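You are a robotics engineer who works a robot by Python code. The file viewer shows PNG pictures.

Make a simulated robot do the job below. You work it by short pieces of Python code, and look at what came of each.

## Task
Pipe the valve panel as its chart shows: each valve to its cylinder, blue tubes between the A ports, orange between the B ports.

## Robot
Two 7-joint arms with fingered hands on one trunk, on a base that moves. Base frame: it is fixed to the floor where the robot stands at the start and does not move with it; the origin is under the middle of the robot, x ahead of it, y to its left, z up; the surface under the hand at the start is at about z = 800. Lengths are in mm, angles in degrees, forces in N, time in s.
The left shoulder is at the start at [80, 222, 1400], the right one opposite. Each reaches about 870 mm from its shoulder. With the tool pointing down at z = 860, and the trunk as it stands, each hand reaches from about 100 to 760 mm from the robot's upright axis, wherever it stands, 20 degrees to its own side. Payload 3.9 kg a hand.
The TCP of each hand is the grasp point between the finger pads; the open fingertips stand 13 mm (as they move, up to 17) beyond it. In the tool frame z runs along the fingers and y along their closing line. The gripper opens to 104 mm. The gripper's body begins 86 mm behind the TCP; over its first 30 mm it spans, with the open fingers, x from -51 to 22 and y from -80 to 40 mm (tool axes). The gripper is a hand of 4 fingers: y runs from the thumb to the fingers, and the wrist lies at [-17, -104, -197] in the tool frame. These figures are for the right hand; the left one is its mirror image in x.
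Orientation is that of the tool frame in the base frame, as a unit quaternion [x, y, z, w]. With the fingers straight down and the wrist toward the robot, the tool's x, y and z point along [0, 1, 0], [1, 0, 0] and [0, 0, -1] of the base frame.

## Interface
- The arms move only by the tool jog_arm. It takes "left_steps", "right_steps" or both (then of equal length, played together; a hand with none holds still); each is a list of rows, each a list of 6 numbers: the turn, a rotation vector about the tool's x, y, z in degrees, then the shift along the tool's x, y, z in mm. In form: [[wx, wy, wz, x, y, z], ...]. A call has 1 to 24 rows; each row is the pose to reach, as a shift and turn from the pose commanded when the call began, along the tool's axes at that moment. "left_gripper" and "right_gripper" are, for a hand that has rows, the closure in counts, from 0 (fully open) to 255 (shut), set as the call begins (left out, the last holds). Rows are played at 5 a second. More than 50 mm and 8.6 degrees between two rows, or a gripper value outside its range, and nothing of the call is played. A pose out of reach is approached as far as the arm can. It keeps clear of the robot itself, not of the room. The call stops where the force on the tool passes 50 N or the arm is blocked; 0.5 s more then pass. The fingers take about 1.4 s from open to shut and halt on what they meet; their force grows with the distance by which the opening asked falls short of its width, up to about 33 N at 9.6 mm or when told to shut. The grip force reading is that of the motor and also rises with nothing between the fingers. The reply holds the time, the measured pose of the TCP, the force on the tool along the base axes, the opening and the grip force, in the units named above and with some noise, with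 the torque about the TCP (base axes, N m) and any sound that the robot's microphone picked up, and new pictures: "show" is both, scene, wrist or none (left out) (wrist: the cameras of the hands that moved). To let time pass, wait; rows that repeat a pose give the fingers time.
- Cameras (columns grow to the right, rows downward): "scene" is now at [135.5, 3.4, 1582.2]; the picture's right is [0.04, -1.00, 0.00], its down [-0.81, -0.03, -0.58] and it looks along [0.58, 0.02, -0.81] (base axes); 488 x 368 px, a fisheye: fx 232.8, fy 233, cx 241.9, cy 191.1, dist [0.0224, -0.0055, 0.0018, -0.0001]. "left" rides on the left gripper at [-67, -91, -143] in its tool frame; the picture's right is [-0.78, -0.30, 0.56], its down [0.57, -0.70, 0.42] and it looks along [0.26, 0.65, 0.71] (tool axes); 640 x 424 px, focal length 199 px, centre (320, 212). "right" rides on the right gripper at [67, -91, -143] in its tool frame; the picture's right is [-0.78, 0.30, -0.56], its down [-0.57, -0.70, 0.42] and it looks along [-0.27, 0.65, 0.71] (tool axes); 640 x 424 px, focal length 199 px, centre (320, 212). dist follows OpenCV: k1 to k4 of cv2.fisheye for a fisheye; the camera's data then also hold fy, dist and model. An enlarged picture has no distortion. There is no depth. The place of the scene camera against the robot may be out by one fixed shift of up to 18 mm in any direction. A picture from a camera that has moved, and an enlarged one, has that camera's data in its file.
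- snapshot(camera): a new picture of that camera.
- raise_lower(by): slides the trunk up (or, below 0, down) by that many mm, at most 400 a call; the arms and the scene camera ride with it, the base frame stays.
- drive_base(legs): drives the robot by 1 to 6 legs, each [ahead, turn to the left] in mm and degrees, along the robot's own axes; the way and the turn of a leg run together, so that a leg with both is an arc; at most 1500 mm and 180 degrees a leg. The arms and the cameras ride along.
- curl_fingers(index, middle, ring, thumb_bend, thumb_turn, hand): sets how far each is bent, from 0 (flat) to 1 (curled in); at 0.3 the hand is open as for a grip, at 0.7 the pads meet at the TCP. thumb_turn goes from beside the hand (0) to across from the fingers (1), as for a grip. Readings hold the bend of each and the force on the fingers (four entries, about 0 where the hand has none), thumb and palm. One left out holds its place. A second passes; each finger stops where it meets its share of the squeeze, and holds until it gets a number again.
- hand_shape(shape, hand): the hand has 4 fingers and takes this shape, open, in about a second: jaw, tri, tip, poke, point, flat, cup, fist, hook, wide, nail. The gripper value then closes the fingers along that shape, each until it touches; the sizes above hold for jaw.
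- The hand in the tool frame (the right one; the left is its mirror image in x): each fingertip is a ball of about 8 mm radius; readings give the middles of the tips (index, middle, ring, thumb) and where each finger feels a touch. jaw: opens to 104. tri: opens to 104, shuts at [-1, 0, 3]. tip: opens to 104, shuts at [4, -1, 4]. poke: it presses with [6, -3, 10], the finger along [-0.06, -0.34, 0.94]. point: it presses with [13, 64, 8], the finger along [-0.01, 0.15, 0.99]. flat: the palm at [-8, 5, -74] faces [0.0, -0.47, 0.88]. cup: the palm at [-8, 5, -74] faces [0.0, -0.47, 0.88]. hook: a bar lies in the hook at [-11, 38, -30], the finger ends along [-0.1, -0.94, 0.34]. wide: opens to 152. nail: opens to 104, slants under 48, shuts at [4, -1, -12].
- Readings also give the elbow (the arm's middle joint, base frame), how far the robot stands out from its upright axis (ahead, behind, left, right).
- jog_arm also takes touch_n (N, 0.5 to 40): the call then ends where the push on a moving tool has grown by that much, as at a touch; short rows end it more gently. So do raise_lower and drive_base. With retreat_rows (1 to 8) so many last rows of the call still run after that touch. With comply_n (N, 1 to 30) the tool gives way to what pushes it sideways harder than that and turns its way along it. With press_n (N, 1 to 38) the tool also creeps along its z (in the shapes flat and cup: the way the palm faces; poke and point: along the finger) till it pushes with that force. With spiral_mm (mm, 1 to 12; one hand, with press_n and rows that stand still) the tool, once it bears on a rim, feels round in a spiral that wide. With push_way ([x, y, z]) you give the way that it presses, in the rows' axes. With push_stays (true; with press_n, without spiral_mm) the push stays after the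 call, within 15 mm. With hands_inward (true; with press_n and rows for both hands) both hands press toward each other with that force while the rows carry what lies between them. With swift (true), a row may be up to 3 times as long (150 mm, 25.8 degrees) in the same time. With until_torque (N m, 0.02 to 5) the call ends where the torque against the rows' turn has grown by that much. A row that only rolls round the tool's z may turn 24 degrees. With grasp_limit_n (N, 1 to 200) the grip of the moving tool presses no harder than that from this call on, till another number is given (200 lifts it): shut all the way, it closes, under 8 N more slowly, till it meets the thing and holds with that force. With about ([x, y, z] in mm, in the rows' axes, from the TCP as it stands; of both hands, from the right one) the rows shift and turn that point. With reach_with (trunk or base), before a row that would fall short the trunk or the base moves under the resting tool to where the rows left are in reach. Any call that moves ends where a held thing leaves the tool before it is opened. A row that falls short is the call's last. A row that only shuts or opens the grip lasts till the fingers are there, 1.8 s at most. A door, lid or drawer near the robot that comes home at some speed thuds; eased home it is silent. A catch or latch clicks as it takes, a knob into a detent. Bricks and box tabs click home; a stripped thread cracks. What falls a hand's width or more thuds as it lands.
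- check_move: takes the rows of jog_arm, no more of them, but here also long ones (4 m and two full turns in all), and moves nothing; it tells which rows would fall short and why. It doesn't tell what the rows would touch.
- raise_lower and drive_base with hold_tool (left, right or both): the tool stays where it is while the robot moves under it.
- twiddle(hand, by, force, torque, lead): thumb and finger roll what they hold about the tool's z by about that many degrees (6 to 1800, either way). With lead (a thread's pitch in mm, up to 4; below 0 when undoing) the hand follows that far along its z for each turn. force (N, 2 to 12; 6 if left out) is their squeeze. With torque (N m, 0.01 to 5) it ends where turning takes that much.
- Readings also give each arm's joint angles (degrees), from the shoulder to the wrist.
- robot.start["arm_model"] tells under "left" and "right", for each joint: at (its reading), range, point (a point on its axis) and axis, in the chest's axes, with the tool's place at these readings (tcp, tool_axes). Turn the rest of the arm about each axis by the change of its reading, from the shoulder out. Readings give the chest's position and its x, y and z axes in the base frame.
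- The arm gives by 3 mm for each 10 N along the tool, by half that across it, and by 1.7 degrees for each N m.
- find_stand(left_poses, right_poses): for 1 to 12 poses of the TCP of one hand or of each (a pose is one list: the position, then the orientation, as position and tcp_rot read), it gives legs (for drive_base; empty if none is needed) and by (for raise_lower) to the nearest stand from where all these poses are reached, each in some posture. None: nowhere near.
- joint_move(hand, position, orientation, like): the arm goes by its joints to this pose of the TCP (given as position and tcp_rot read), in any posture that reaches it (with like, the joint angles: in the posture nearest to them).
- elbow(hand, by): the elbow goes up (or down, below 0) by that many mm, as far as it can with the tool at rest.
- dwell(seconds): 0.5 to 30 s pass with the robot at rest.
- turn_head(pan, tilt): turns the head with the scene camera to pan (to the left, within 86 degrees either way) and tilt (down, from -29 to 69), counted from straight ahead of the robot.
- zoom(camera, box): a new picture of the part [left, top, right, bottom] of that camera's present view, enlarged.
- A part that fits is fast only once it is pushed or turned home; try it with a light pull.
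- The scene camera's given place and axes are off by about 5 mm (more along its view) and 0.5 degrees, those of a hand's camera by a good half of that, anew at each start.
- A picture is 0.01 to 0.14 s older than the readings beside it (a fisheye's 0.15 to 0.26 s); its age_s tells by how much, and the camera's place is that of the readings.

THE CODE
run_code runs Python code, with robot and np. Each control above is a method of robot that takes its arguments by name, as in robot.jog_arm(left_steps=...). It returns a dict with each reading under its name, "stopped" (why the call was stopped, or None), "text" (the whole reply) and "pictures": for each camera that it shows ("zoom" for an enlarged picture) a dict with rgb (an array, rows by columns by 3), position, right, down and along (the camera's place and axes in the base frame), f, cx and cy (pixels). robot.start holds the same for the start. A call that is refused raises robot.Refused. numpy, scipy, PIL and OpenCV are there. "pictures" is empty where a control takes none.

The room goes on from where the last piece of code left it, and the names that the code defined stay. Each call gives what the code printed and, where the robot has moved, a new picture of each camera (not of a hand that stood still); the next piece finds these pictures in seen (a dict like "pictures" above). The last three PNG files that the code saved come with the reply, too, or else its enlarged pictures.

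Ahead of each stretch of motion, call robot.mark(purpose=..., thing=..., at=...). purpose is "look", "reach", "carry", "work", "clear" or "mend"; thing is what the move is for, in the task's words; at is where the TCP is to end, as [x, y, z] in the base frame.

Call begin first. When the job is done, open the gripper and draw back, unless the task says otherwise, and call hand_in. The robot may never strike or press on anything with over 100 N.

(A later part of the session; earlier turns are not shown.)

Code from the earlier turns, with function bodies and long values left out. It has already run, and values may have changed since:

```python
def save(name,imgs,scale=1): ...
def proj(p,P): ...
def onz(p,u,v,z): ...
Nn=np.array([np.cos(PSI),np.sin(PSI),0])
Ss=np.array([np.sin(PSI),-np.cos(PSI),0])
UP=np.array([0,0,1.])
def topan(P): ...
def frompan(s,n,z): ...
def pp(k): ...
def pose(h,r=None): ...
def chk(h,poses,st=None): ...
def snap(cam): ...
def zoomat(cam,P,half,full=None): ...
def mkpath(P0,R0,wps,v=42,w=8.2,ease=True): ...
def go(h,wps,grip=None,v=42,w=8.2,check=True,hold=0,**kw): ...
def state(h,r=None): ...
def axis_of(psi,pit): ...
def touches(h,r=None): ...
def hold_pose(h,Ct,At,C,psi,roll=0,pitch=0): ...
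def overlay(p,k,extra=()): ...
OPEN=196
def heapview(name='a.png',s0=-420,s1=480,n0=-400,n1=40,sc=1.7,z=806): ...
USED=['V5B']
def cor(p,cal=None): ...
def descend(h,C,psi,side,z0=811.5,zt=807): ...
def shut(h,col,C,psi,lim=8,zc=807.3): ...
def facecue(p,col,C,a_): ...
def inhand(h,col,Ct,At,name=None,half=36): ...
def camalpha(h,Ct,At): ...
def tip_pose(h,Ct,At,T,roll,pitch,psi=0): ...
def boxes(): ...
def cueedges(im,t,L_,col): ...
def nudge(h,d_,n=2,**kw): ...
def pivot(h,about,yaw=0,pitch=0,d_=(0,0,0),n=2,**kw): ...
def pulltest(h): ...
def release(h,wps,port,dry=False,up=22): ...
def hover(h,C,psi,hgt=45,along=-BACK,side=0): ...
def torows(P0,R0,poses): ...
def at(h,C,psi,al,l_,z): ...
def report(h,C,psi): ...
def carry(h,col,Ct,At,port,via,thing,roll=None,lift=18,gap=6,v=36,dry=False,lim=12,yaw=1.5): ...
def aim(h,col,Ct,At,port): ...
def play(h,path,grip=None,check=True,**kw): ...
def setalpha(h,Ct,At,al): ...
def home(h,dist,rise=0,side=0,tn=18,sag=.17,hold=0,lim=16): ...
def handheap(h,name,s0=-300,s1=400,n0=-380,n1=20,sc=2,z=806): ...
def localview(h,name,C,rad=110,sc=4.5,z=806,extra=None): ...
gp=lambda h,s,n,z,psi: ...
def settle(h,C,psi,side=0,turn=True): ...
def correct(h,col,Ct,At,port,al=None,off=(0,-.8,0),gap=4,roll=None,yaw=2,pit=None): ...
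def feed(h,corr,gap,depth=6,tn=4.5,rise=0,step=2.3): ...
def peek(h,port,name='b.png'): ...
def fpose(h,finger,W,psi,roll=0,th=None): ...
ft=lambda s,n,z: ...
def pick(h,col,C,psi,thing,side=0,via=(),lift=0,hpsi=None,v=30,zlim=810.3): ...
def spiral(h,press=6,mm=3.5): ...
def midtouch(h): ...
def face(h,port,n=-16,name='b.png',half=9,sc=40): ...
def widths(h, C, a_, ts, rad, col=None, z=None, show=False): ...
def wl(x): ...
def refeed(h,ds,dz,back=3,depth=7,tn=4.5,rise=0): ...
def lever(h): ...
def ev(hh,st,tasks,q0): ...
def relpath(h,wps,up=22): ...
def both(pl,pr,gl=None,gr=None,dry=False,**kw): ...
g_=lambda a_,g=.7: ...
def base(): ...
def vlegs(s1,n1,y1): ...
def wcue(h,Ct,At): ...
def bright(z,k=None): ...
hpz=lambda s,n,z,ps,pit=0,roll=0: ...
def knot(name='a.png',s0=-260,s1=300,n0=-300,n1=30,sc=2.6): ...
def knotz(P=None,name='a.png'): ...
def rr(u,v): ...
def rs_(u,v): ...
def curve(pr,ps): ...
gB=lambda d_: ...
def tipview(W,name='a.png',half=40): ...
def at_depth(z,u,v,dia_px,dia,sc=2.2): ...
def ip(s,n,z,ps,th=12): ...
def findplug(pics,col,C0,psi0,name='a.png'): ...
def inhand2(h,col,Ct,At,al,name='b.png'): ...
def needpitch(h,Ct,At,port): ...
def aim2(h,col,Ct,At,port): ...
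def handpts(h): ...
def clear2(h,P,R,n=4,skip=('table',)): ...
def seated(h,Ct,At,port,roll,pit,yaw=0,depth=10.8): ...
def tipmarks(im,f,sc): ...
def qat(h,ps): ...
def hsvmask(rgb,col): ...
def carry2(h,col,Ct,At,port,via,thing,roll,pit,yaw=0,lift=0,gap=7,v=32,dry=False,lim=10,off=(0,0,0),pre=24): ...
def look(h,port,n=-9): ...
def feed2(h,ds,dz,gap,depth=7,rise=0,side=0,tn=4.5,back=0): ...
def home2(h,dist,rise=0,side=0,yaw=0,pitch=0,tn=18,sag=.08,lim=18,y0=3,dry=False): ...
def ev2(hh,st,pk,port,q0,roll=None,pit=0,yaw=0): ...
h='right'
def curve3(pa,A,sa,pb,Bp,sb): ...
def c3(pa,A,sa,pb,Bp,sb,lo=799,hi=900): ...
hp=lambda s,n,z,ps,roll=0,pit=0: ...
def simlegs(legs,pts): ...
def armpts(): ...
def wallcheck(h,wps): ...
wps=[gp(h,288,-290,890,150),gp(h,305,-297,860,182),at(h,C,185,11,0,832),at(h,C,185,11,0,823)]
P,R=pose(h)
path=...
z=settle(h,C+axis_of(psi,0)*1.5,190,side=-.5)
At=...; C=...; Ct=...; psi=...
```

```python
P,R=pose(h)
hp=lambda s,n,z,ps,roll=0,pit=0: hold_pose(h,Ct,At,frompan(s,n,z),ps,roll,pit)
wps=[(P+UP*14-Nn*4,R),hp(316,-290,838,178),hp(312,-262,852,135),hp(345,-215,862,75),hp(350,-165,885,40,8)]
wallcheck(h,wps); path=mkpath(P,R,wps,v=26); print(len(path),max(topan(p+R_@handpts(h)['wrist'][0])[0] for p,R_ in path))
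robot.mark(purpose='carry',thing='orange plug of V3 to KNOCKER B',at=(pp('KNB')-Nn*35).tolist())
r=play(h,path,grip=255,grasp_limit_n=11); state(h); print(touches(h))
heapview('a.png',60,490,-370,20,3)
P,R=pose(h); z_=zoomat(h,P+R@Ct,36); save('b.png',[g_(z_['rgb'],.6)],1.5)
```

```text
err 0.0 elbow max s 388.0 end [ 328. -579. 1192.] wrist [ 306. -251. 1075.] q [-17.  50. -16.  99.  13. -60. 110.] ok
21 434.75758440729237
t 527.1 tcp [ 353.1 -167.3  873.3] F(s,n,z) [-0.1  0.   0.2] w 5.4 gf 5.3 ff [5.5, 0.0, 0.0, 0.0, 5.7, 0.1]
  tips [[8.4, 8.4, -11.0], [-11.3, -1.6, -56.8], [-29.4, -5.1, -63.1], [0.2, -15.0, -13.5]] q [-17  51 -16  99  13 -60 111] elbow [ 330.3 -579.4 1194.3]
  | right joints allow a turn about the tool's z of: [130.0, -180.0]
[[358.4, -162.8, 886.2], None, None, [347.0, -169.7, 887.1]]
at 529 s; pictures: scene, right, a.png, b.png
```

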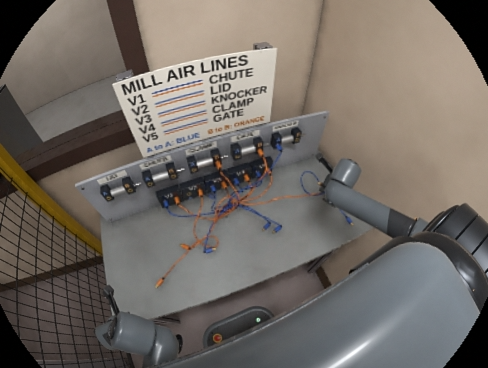

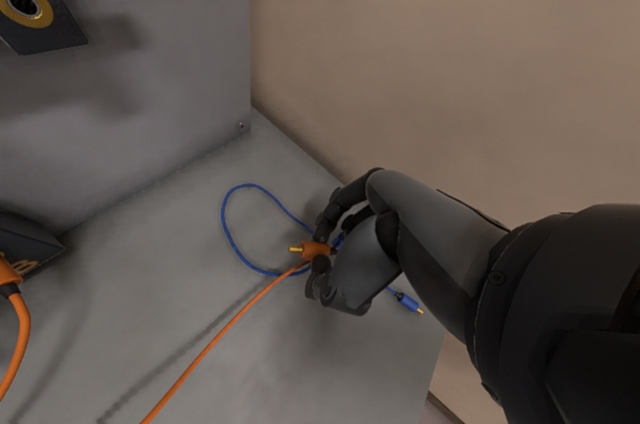

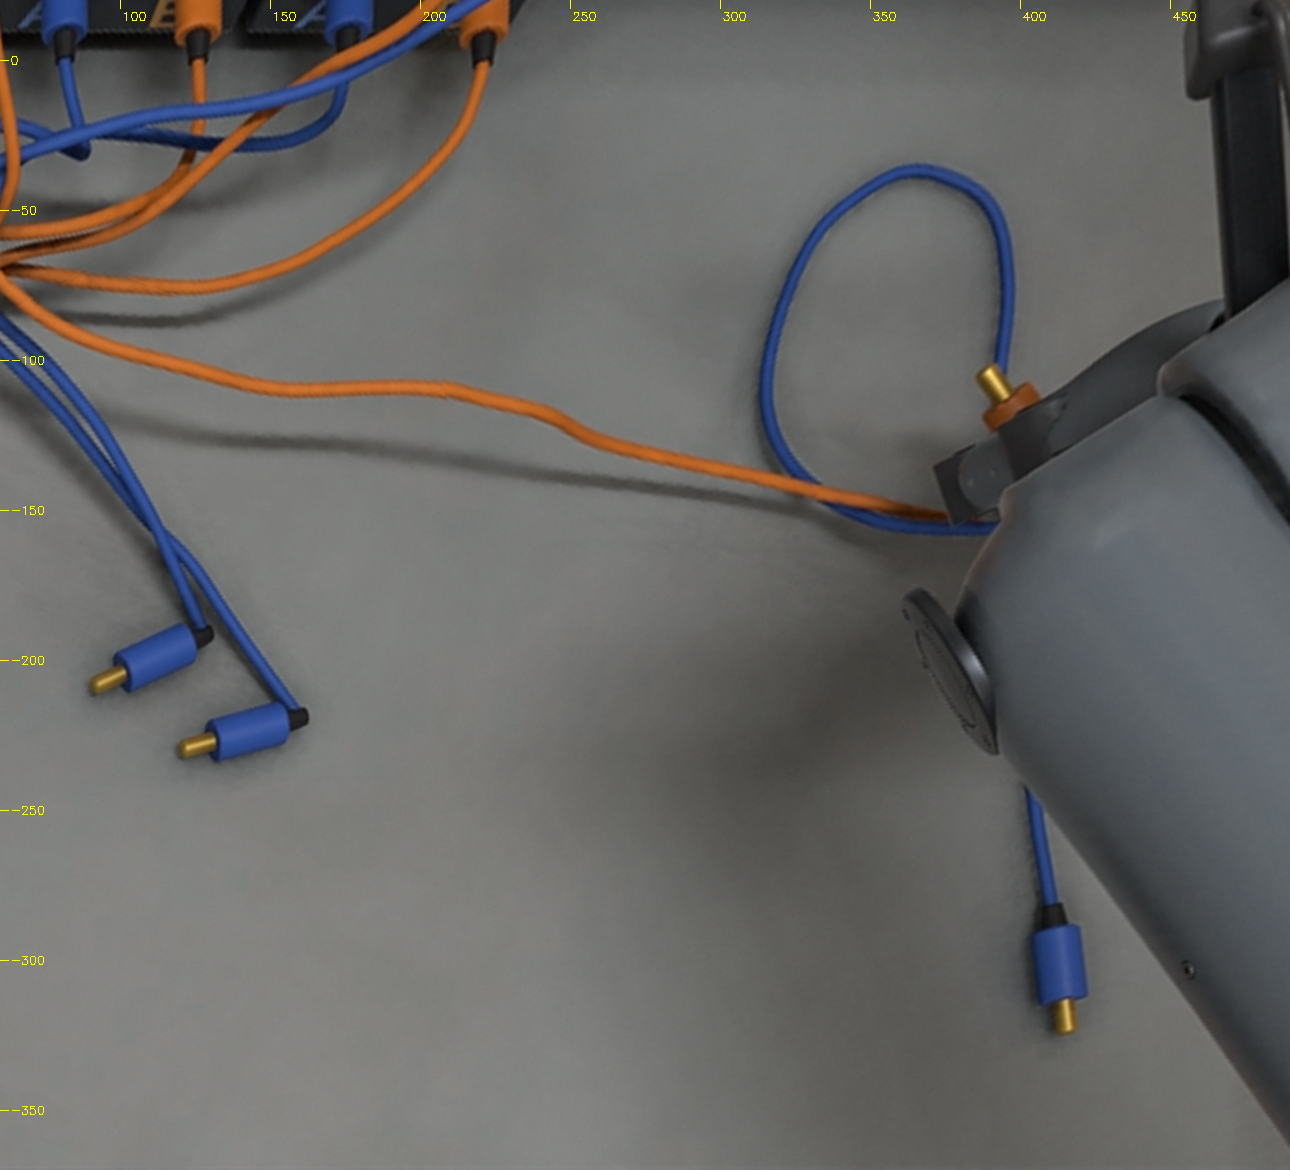

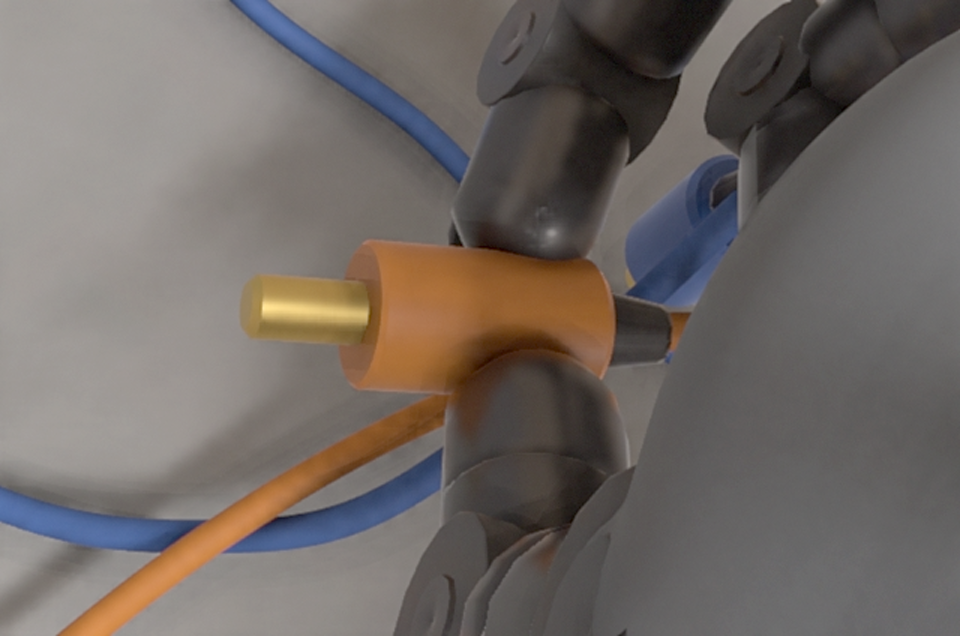

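```python
Ct,At=inhand2(h,'O',Ct,At,13.5,name='b.png'); print(Ct,At)
for roll in(28,):
    for pit,yaw in((0,-2),(0,-8)):
        ps=seated(h,Ct,At,'KNB',roll,pit,yaw); print(roll,pit,yaw,clear2(h,*ps,n=3),chk(h,[ps])[:90])
r=carry2(h,'O',Ct,At,'KNB',[(330,-105,935,14,.8)],'orange plug of V3 to KNOCKER B',roll=28,pit=0,yaw=-1.5,lim=11,off=(0,0,.8),v=24,gap=9)
if r is not None: look(h,'KNB')
```

```text
C [ 350.  -164.3  886.5] psi 38.5 pit 2.5 cost 21.7 tip [ 335.9 -146.5  887.5] pinch at -3.2
[  6.7  -4.5 -11.2] [ 0.9 -0.4  0.3]
28 0 -2 [(-1.5, 'thip', 'KNAbar'), (1.8, 'thmid', 'KNB'), (3.5, 'thip', 'KNB')] ok
28 0 -8 [(-4.2, 'thip', 'KNAbar'), (-0.2, 'thmid', 'KNB'), (1.0, 'thip', 'KNB')] ok
rows 9 clear (18.5, 'thip', 'KNAbar') ok
t 531.4 tcp [304.9 -38.8 962.2] F(s,n,z) [ 0.9 -0.2 -0.6] w 6.0 gf 4.7 ff [6.1, 0.1, 0.0, 0.1, 5.9, 0.0]
  tips [[8.4, 8.4, -11.0], [-10.8, -2.3, -56.5], [-29.4, -5.1, -63.1], [-1.3, -15.4, -13.5]] q [ 18  41 -12  81  35 -96 129] elbow [ 280.2 -414.7 1179.4]
  | right joints allow a turn about the tool's z of: [60.0, -190.0]
port [310.1  -0.2 975.3] cam [ 323.6   17.6 1137.8] view dir (s,z) [0.08, 1.0] midtouch [309.6 -38.  975.2] level alpha at n=-7: 8.6, n=-18: 12.5
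at 532 s; pictures: scene, right, b.png, a.png
```

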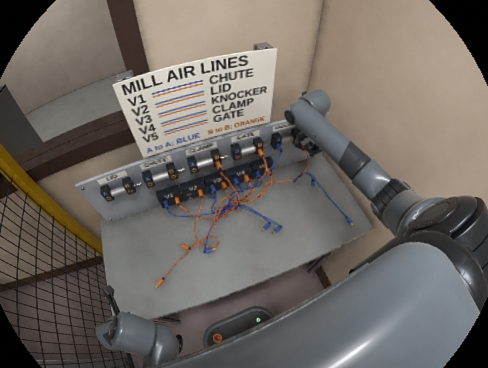

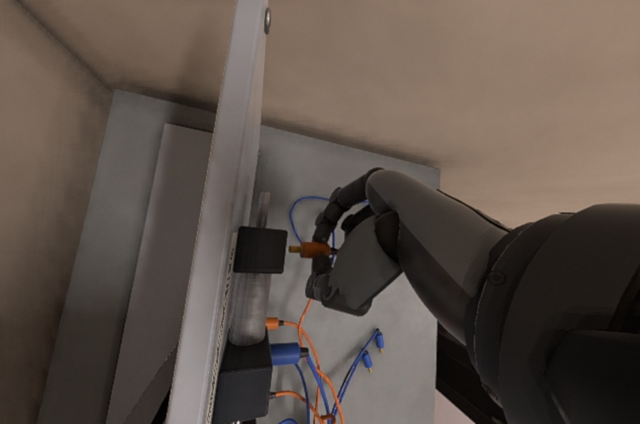

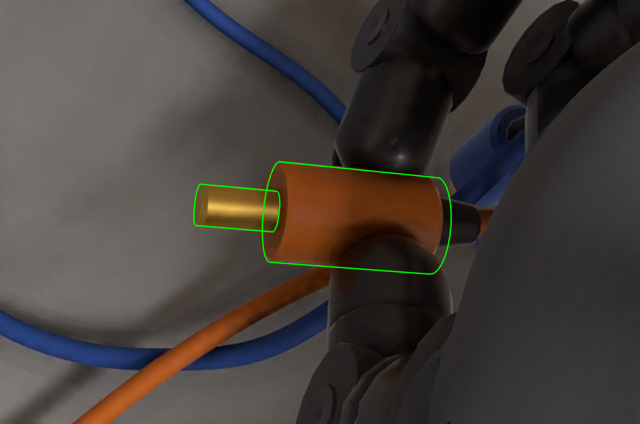

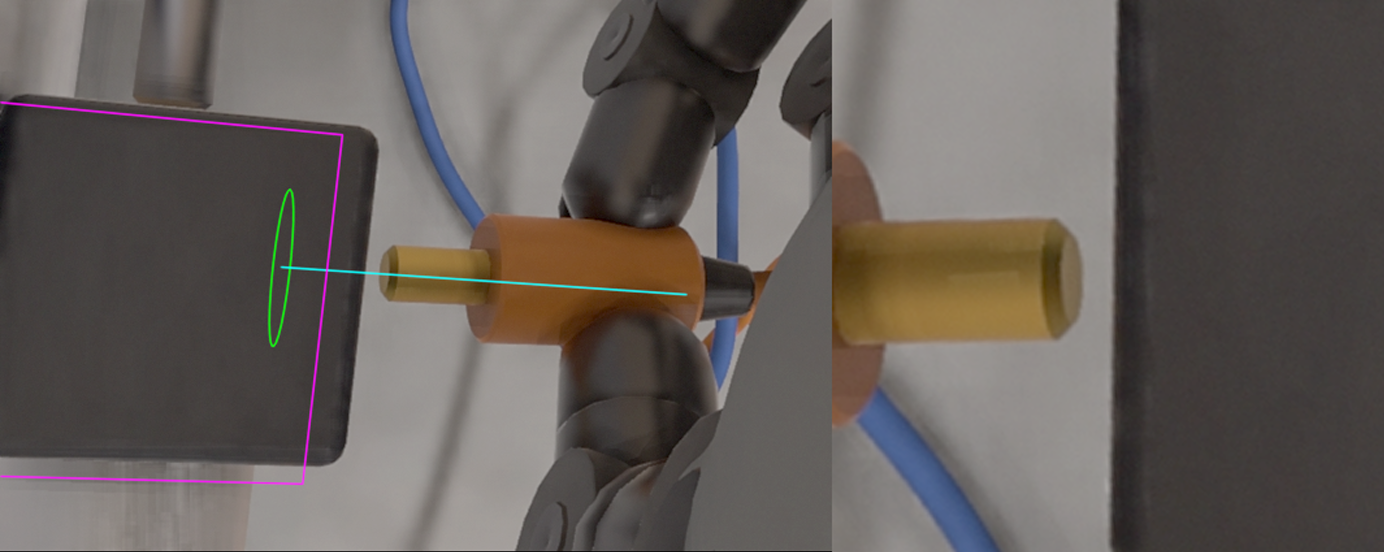

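```python
zs=zoomat('scene',pp('KNB')-Nn*10,12); save('b.png',[g_(overlay(zs,'KNB'),.7)],2)
robot.mark(purpose='work',thing='push orange plug into KNOCKER B',at=(pose(h)[0]+Nn*20).tolist())
d=feed2(h,1.2,.6,9.0,depth=7,rise=0,side=.4); print(d); look(h,'KNB')
save('c.png',[g_(zoomat('scene',pp('KNB')-Nn*10,12)['rgb'],.7)],2)
```

```text
STOPPED: stopped in row 9 (right hand): the force on the tool changed by as much as was asked; the commanded pose now lies on the row's line, as far along as the tool got
t 534.7 tcp [306.5 -26.2 962.5] F(s,n,z) [ 0.4 -1.1  0.4] w 5.5 gf 9.4 ff [9.3, 0.0, 0.0, 0.0, 9.4, 0.0]
  tips [[8.4, 8.4, -11.0], [-11.5, -2.8, -56.8], [-29.3, -5.0, -63.9], [-1.2, -12.9, -14.5]] q [ 21  41 -13  77  34 -95 129] elbow [ 275.8 -401.7 1184.8]
  | right joints allow a turn about the tool's z of: [50.0, -110.0]
  | stopped in row 9 (right hand): the force on the tool changed by as much as was asked; the commanded pose now lies on the row's line, as far along as the tool got
moved [ 1.6 12.6  0.3] [[316.9, -26.3, 971.2], None, None, [305.4, -23.9, 978.1]]
3.6138998748017777
port [310.1  -0.2 975.3] cam [ 325.2   30.4 1136.6] view dir (s,z) [0.09, 1.0] midtouch [311.2 -25.1 974.7] level alpha at n=-7: 13.2, n=-18: 17.1
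at 536 s; pictures: scene, right, b.png, a.png, c.png
```

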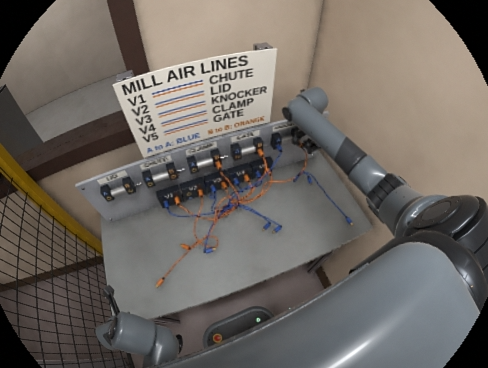

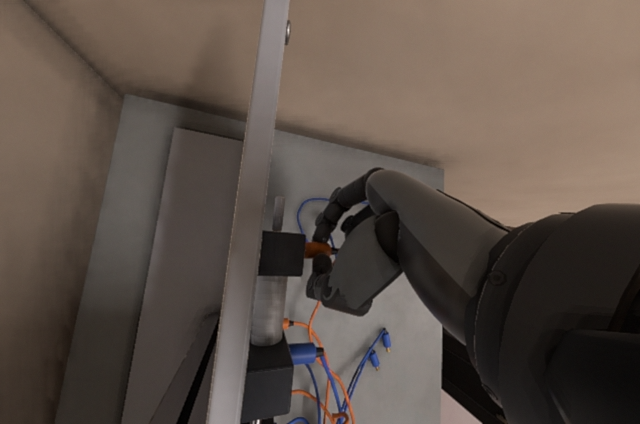

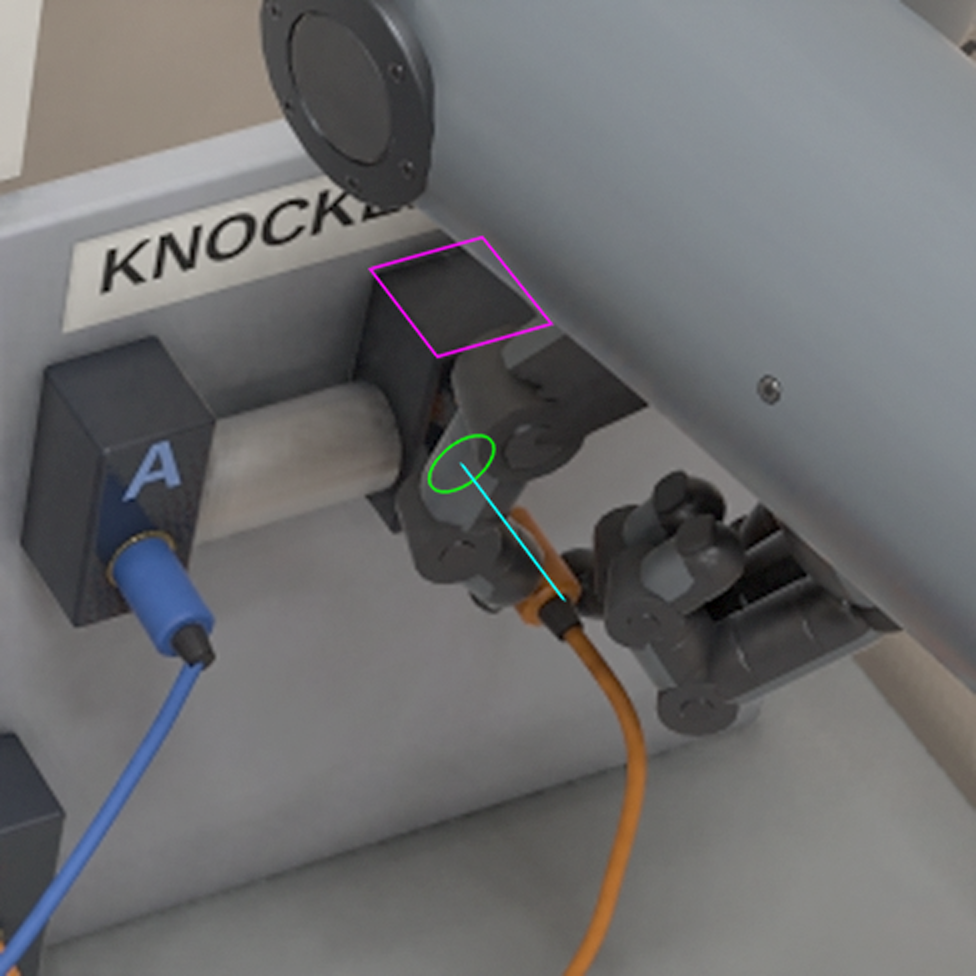

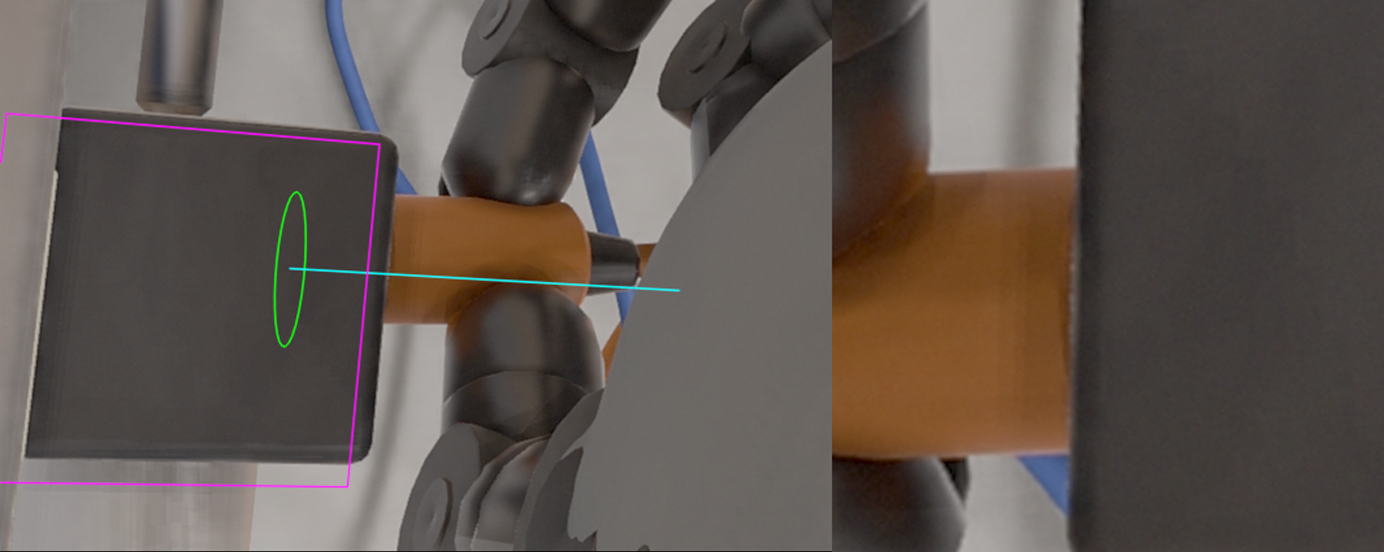

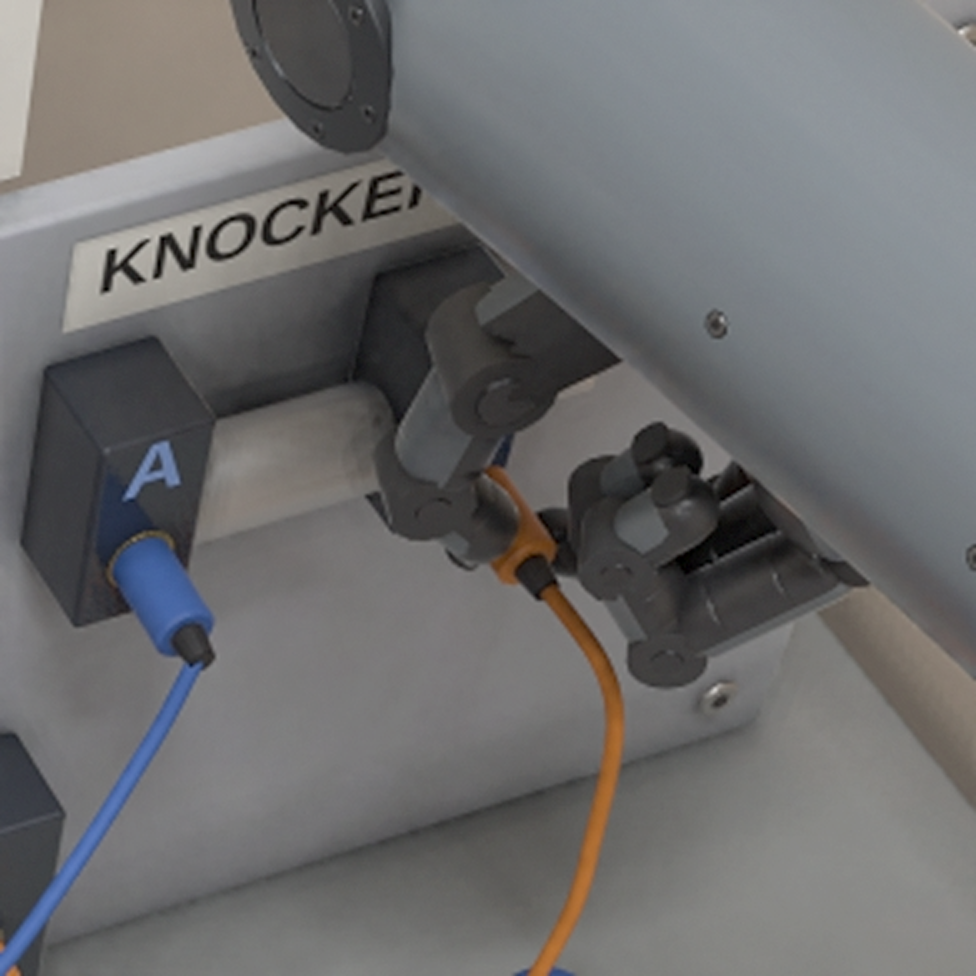

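```python
ok=home2(h,16.5,rise=0.2,side=-1.0,yaw=-6,pitch=3,tn=16)
if ok: print('holds',pulltest(h))
look(h,'KNB')
```

```text
ok end clear [(-1.3, 'thip', 'KNAbar'), (3.6, 'thip', 'KNB'), (4.1, 'thmid', 'KNB')]
t 538.0 tcp [305.3 -15.1 963.9] F(s,n,z) [ -0.2 -13.   -0.3] w 5.5 gf 17.8 ff [18.3, 0.1, 0.0, 0.0, 18.4, 0.1]
  tips [[8.6, 8.3, -12.5], [-11.5, -2.8, -56.8], [-29.3, -5.0, -63.9], [-3.4, -11.2, -15.3]] q [ 22  39 -12  76  32 -94 134] elbow [ 266.  -397.7 1181.7]
  | right joints allow a turn about the tool's z of: [50.0, -180.0]
  | heard: snap
moved [-1.2 11.   1.4] turn [ 2.8 -0.3 -5.9] [[316.5, -16.6, 972.9], None, None, [304.9, -17.0, 978.4]]
F [ -0.2 -13.   -0.3] T [0.11, 0.0, -0.06] acts at (ds,dz) from tcp 5.0 8.0
pull: F [ 0.8  1.6 -0.6] moved [-1.2 -1.7  0.5] []
holds True
port [310.1  -0.2 975.3] cam [ 329.2   27.4 1141.4] view dir (s,z) [0.11, 0.99] midtouch [309.  -16.5 976.3] level alpha at n=-7: 11.8, n=-18: 15.6
at 539 s; pictures: scene, right, a.png
```

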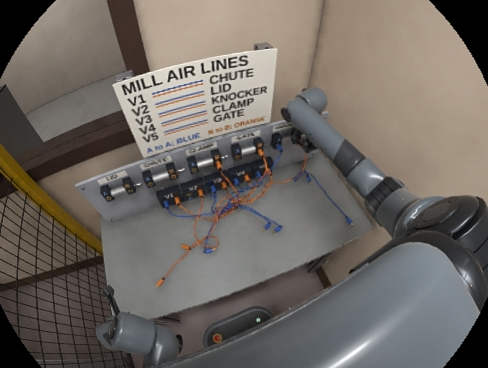

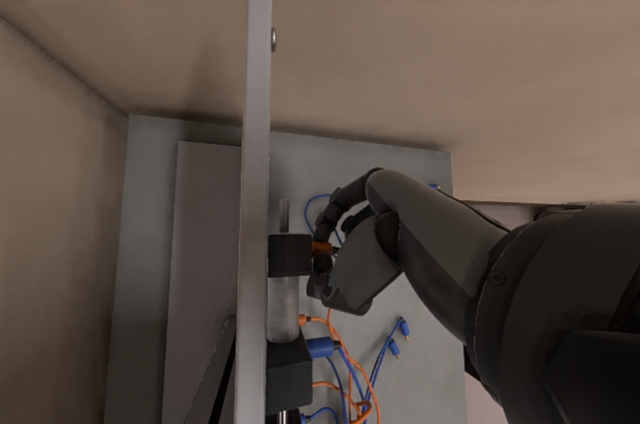

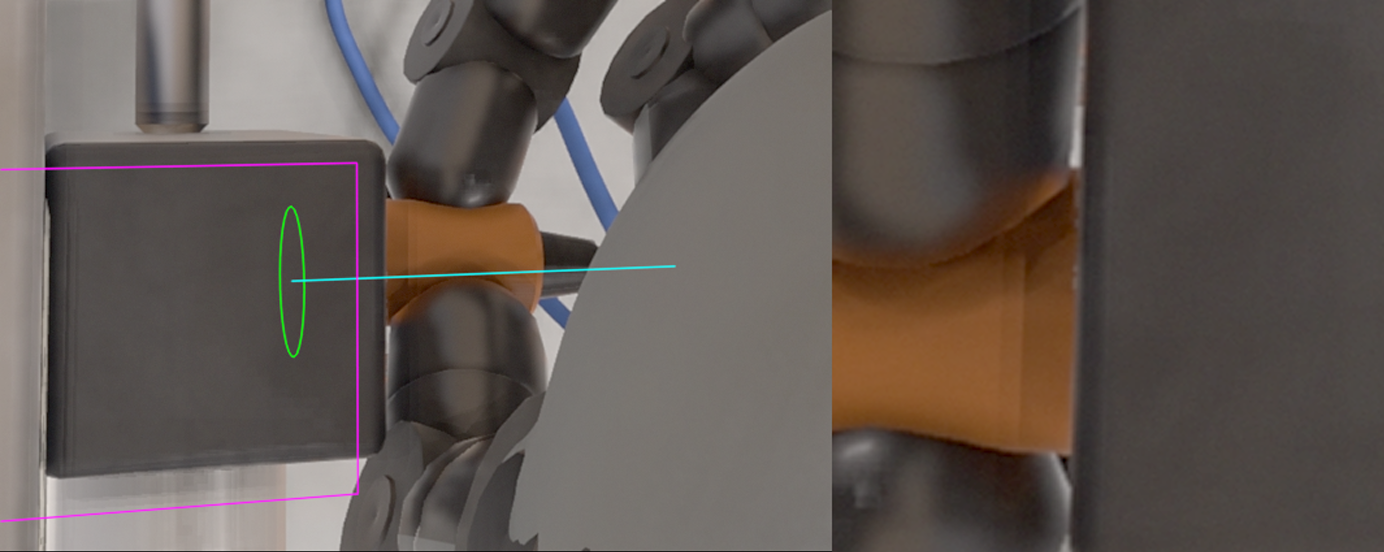

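```python
USED.append('KNB'); TH=23
P,R=pose(h); C=frompan(142,-223,807); psi=105
wps=[(P+UP*11-Nn*13+Ss*3,R),(P+UP*26-Nn*50+Ss*6,R),gp(h,250,-190,975,35),hover(h,C,100,hgt=62,side=-1)]
path=[(P,R)]+mkpath(P,R,wps); wallcheck(h,wps)
print([clear2(h,*p,n=1)[0] for p in path[:5]],len(path))
robot.mark(purpose='clear',thing='plug in KNOCKER B',at=wps[1][0].tolist())
r=play(h,path[:5],grip=200)
if not r['stopped']:
    robot.mark(purpose='reach',thing='free plug of the blue V5 tube',at=C.tolist())
    r=play(h,path[5:],grip=204); state(h)
    C,psi=findplug([zoomat(h,C,36)],'B',C,psi)
    heapview('b.png',-20,490,-370,20,2.8)
    fl=snap(h); KZ4=[zoomat(h,frompan(25,-110,850),45,fl)]; save('c.png',[g_(KZ4[0]['rgb'],.55)],2.3)
```

```text
err 0.0 elbow max s 367.0 end [ 367. -584. 1252.] wrist [ 234. -346. 1039.] q [-21.  66. -40. 108. -10. -15.  98.] ok
[(-1.8, 'thip', 'KNAbar'), (17.4, 'thip', 'KNB'), (46.7, 'thip', 'KNB'), (66.9, 'thip', 'KNB'), (83.0, 'ixdip', 'KNB')] 18
t 545.0 tcp [ 153.  -246.4  855.5] F(s,n,z) [ 0.6 -0.8  0.3] w 20.7 gf 0.0 ff [0.1, 0.1, 0.0, 0.0, 0.0, 0.1]
  tips [[9.1, 16.8, -12.1], [-11.8, -3.8, -46.1], [-29.5, -7.6, -53.6], [1.9, -19.3, -12.7]] q [-21  66 -40 108  -8 -16  96] elbow [ 364.2 -586.4 1251.2]
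  | right joints allow a turn about the tool's z of: [140.0, -360.0]
plug [ 141.3 -223.3  807. ] 105.3 3.7
at 545 s; pictures: scene, right, a.png, b.png, c.png
```

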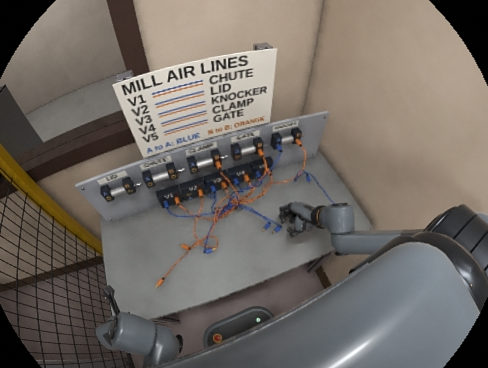

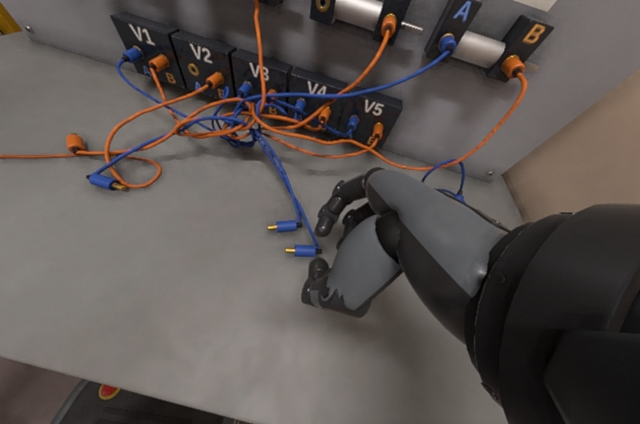

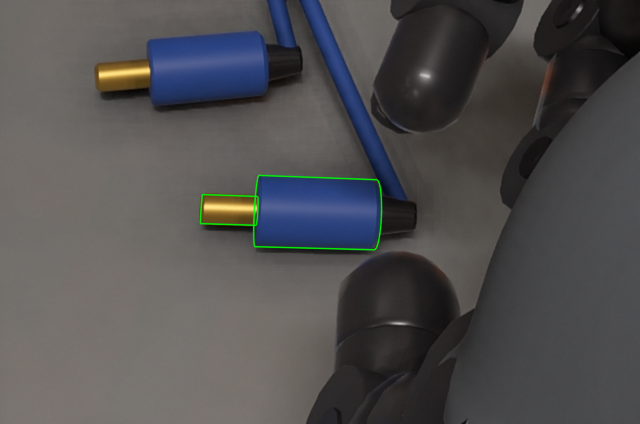

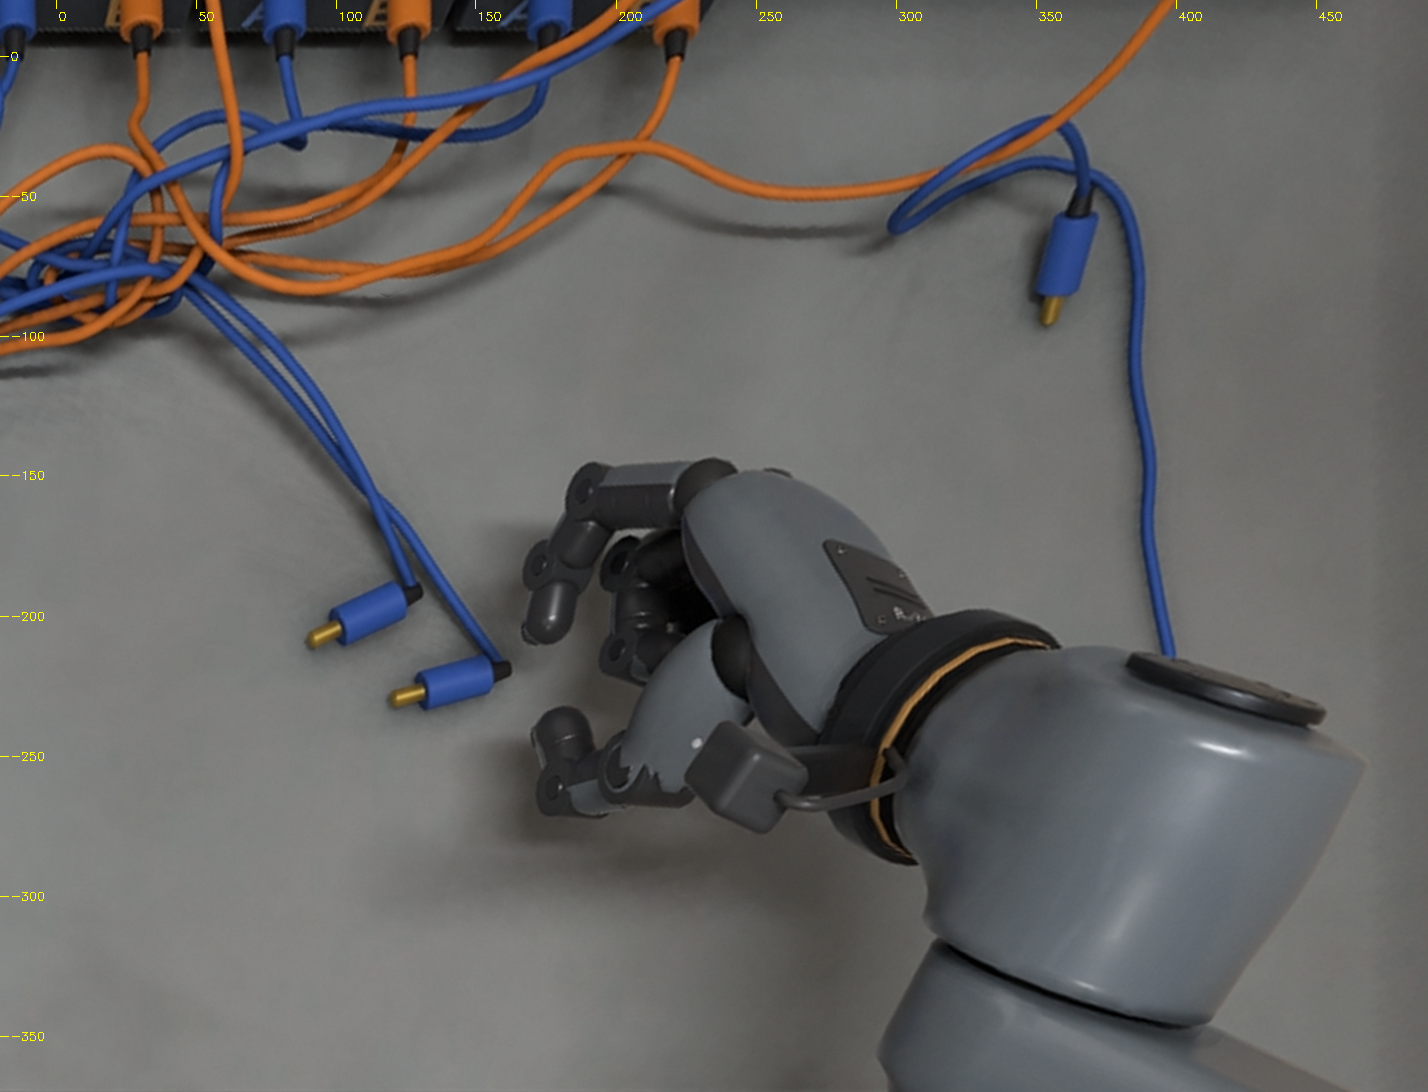

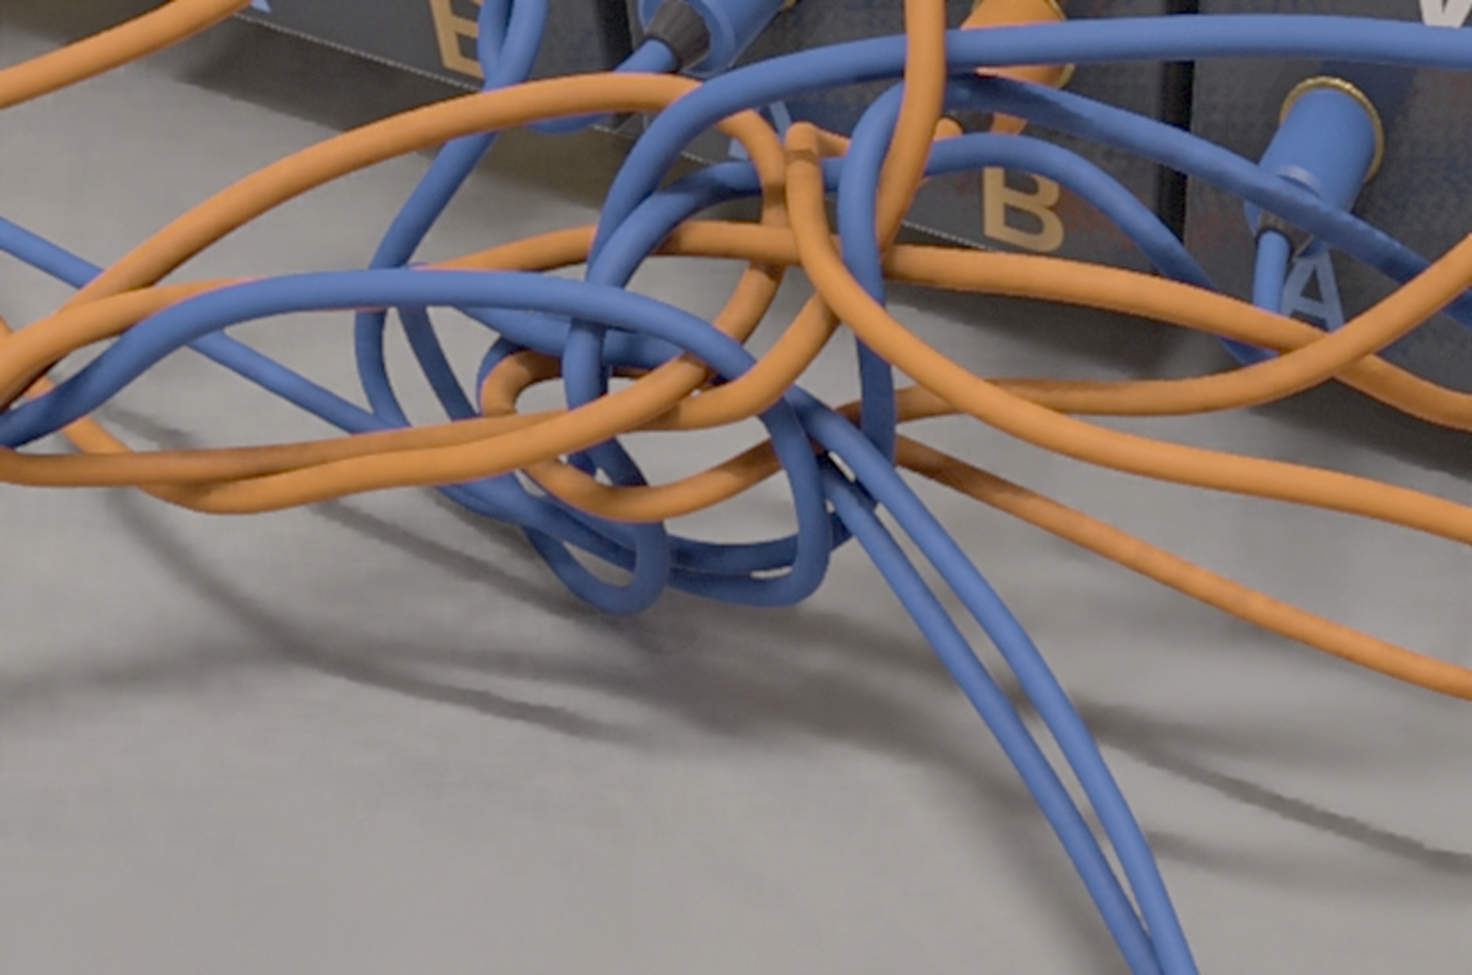

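```python
zc=cor(KZ4[0]); W=onz(zc,660/2.3,440/2.3,850); print(topan(W))
z1=zoomat(h,W,22,fl); fs=snap('scene'); z2=zoomat('scene',frompan(15,-105,850),11,fs)
save('a.png',[g_(z1['rgb'],.5)],2.3); save('b.png',[g_(z2['rgb'],.55)],2.6)
fl2=snap('left'); print(proj(cor(fl2),W))
```

```text
[  13.4 -105.6  850. ]
[-2338.7 -3397.7]
at 545 s; pictures: a.png, b.png
```

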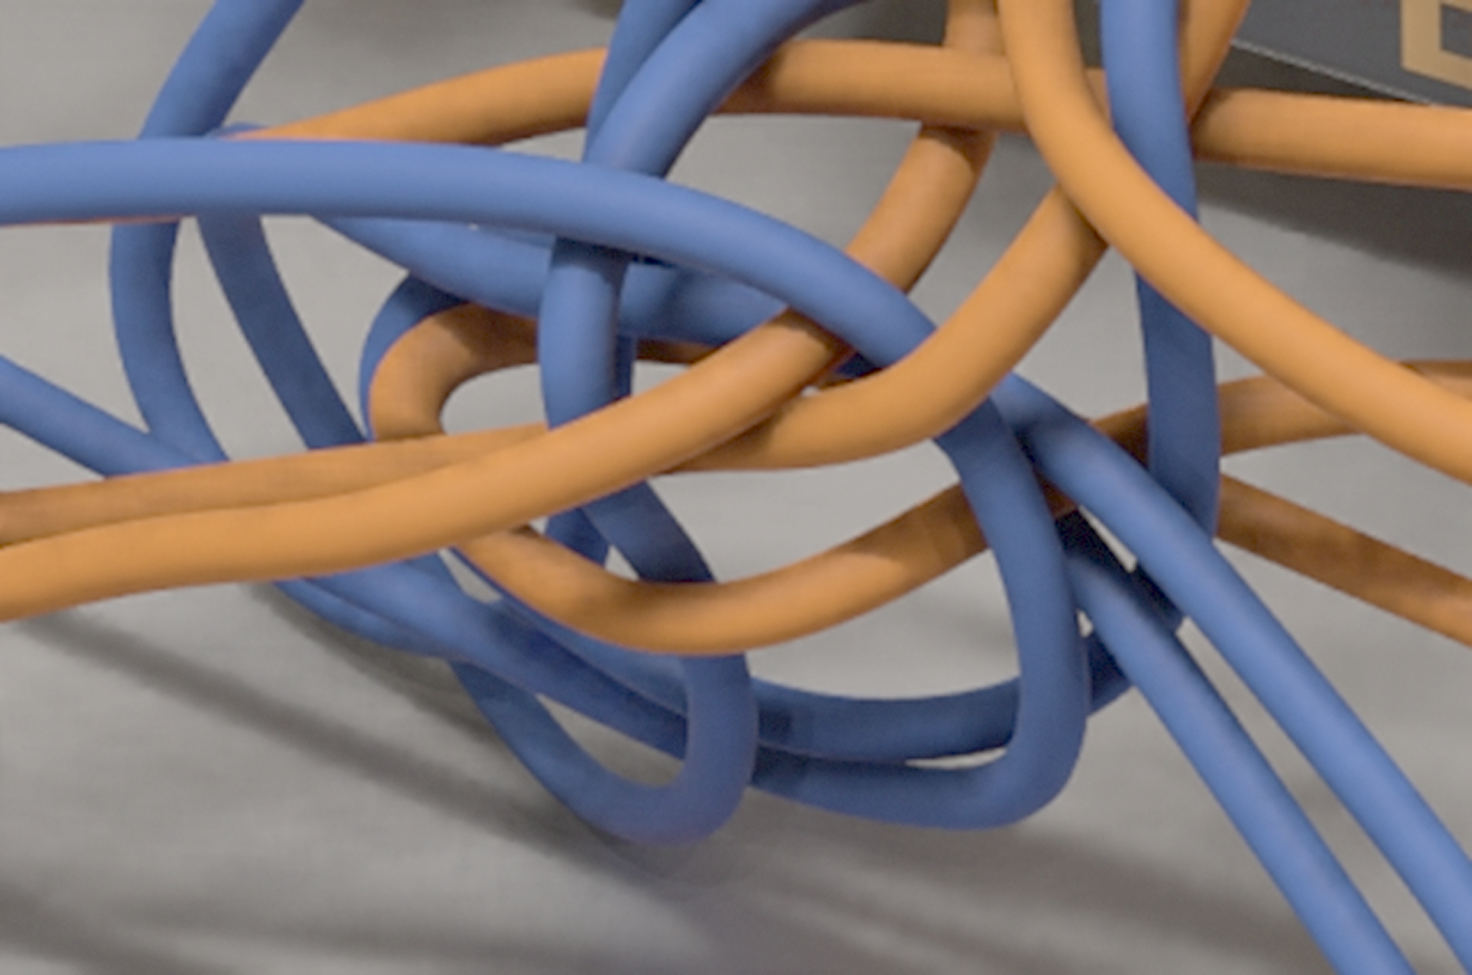

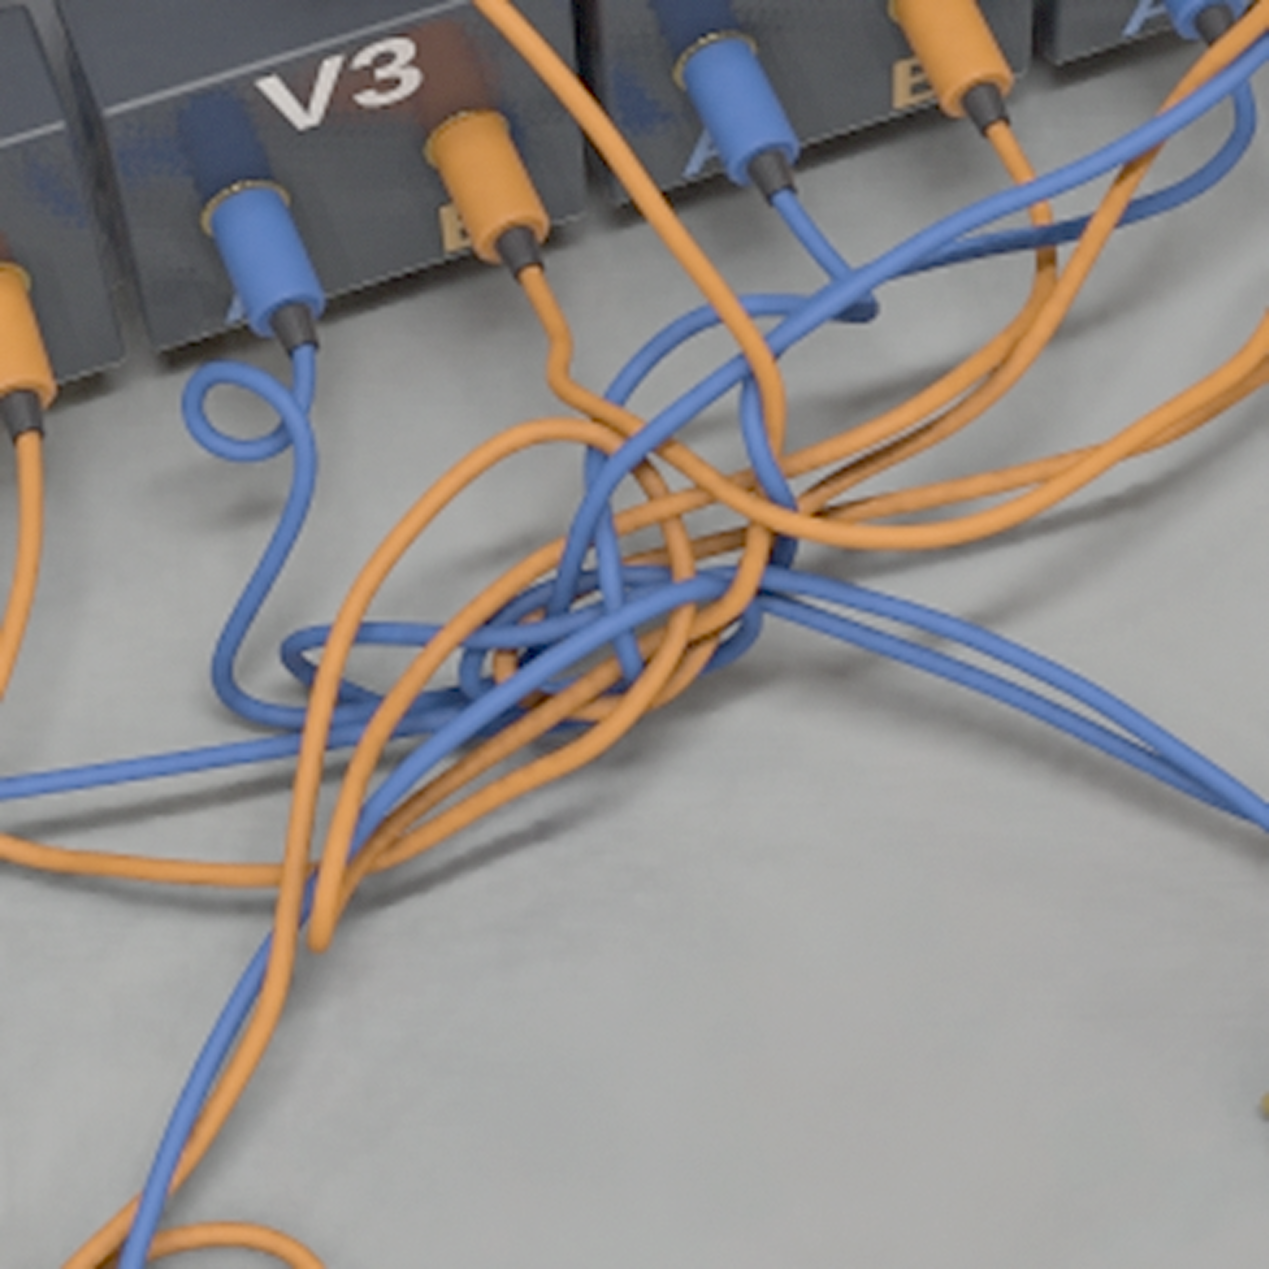

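```python
r=go(h,[at(h,C,104,-5,-5,836),at(h,C,105,-5,-2,823)],v=26); state(h)
C,psi=findplug([zoomat(h,C,40)],'B',C,psi); report(h,C,psi)
z=settle(h,C+axis_of(psi,0)*1.5,psi,side=-1.5); print(z)
C,psi=findplug([zoomat(h,C,40)],'B',C,psi,name='b.png'); report(h,C,psi)
```

```text
t 546.1 tcp [ 143.9 -223.4  808.9] F(s,n,z) [0.1 0.3 1. ] w 20.7 gf 0.1 ff [0.1, 0.0, 0.0, 0.1, 0.0, 0.0]
  tips [[9.1, 16.8, -12.1], [-11.8, -3.8, -46.1], [-29.5, -7.6, -53.6], [1.9, -19.3, -12.7]] q [-10  61 -48  96  -5 -10  90] elbow [ 352.7 -548.5 1218.2]
  | right joints allow a turn about the tool's z of: [160.0, -330.0]
plug [ 141.7 -224.   807.1] 105.6 18.6
tips z [822.2 822.9] lat [ 18.2 -18.5] along [-3.8 -0.2] None [0.1, 0.0, 0.0, 0.1, 0.0, 0.0]
STOPPED: stopped in row 5 (right hand): the force on the tool changed by as much as was asked; the commanded pose now lies on the row's line, as far along as the tool got
tips z [811.  811.8] lat [ 17.2 -19.5] along [-7.1 -4.4] None [0.0, 0.0, 0.1, 0.0, 0.0, 0.1]
811.3077980679235
plug [ 144.8 -219.2  807.3] 96.9 12.7
tips z [811.  811.8] lat [ 13.5 -23.2] along [ 0.7 -2.1] None [0.0, 0.0, 0.1, 0.0, 0.0, 0.1]
at 548 s; pictures: scene, right, a.png, b.png
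```

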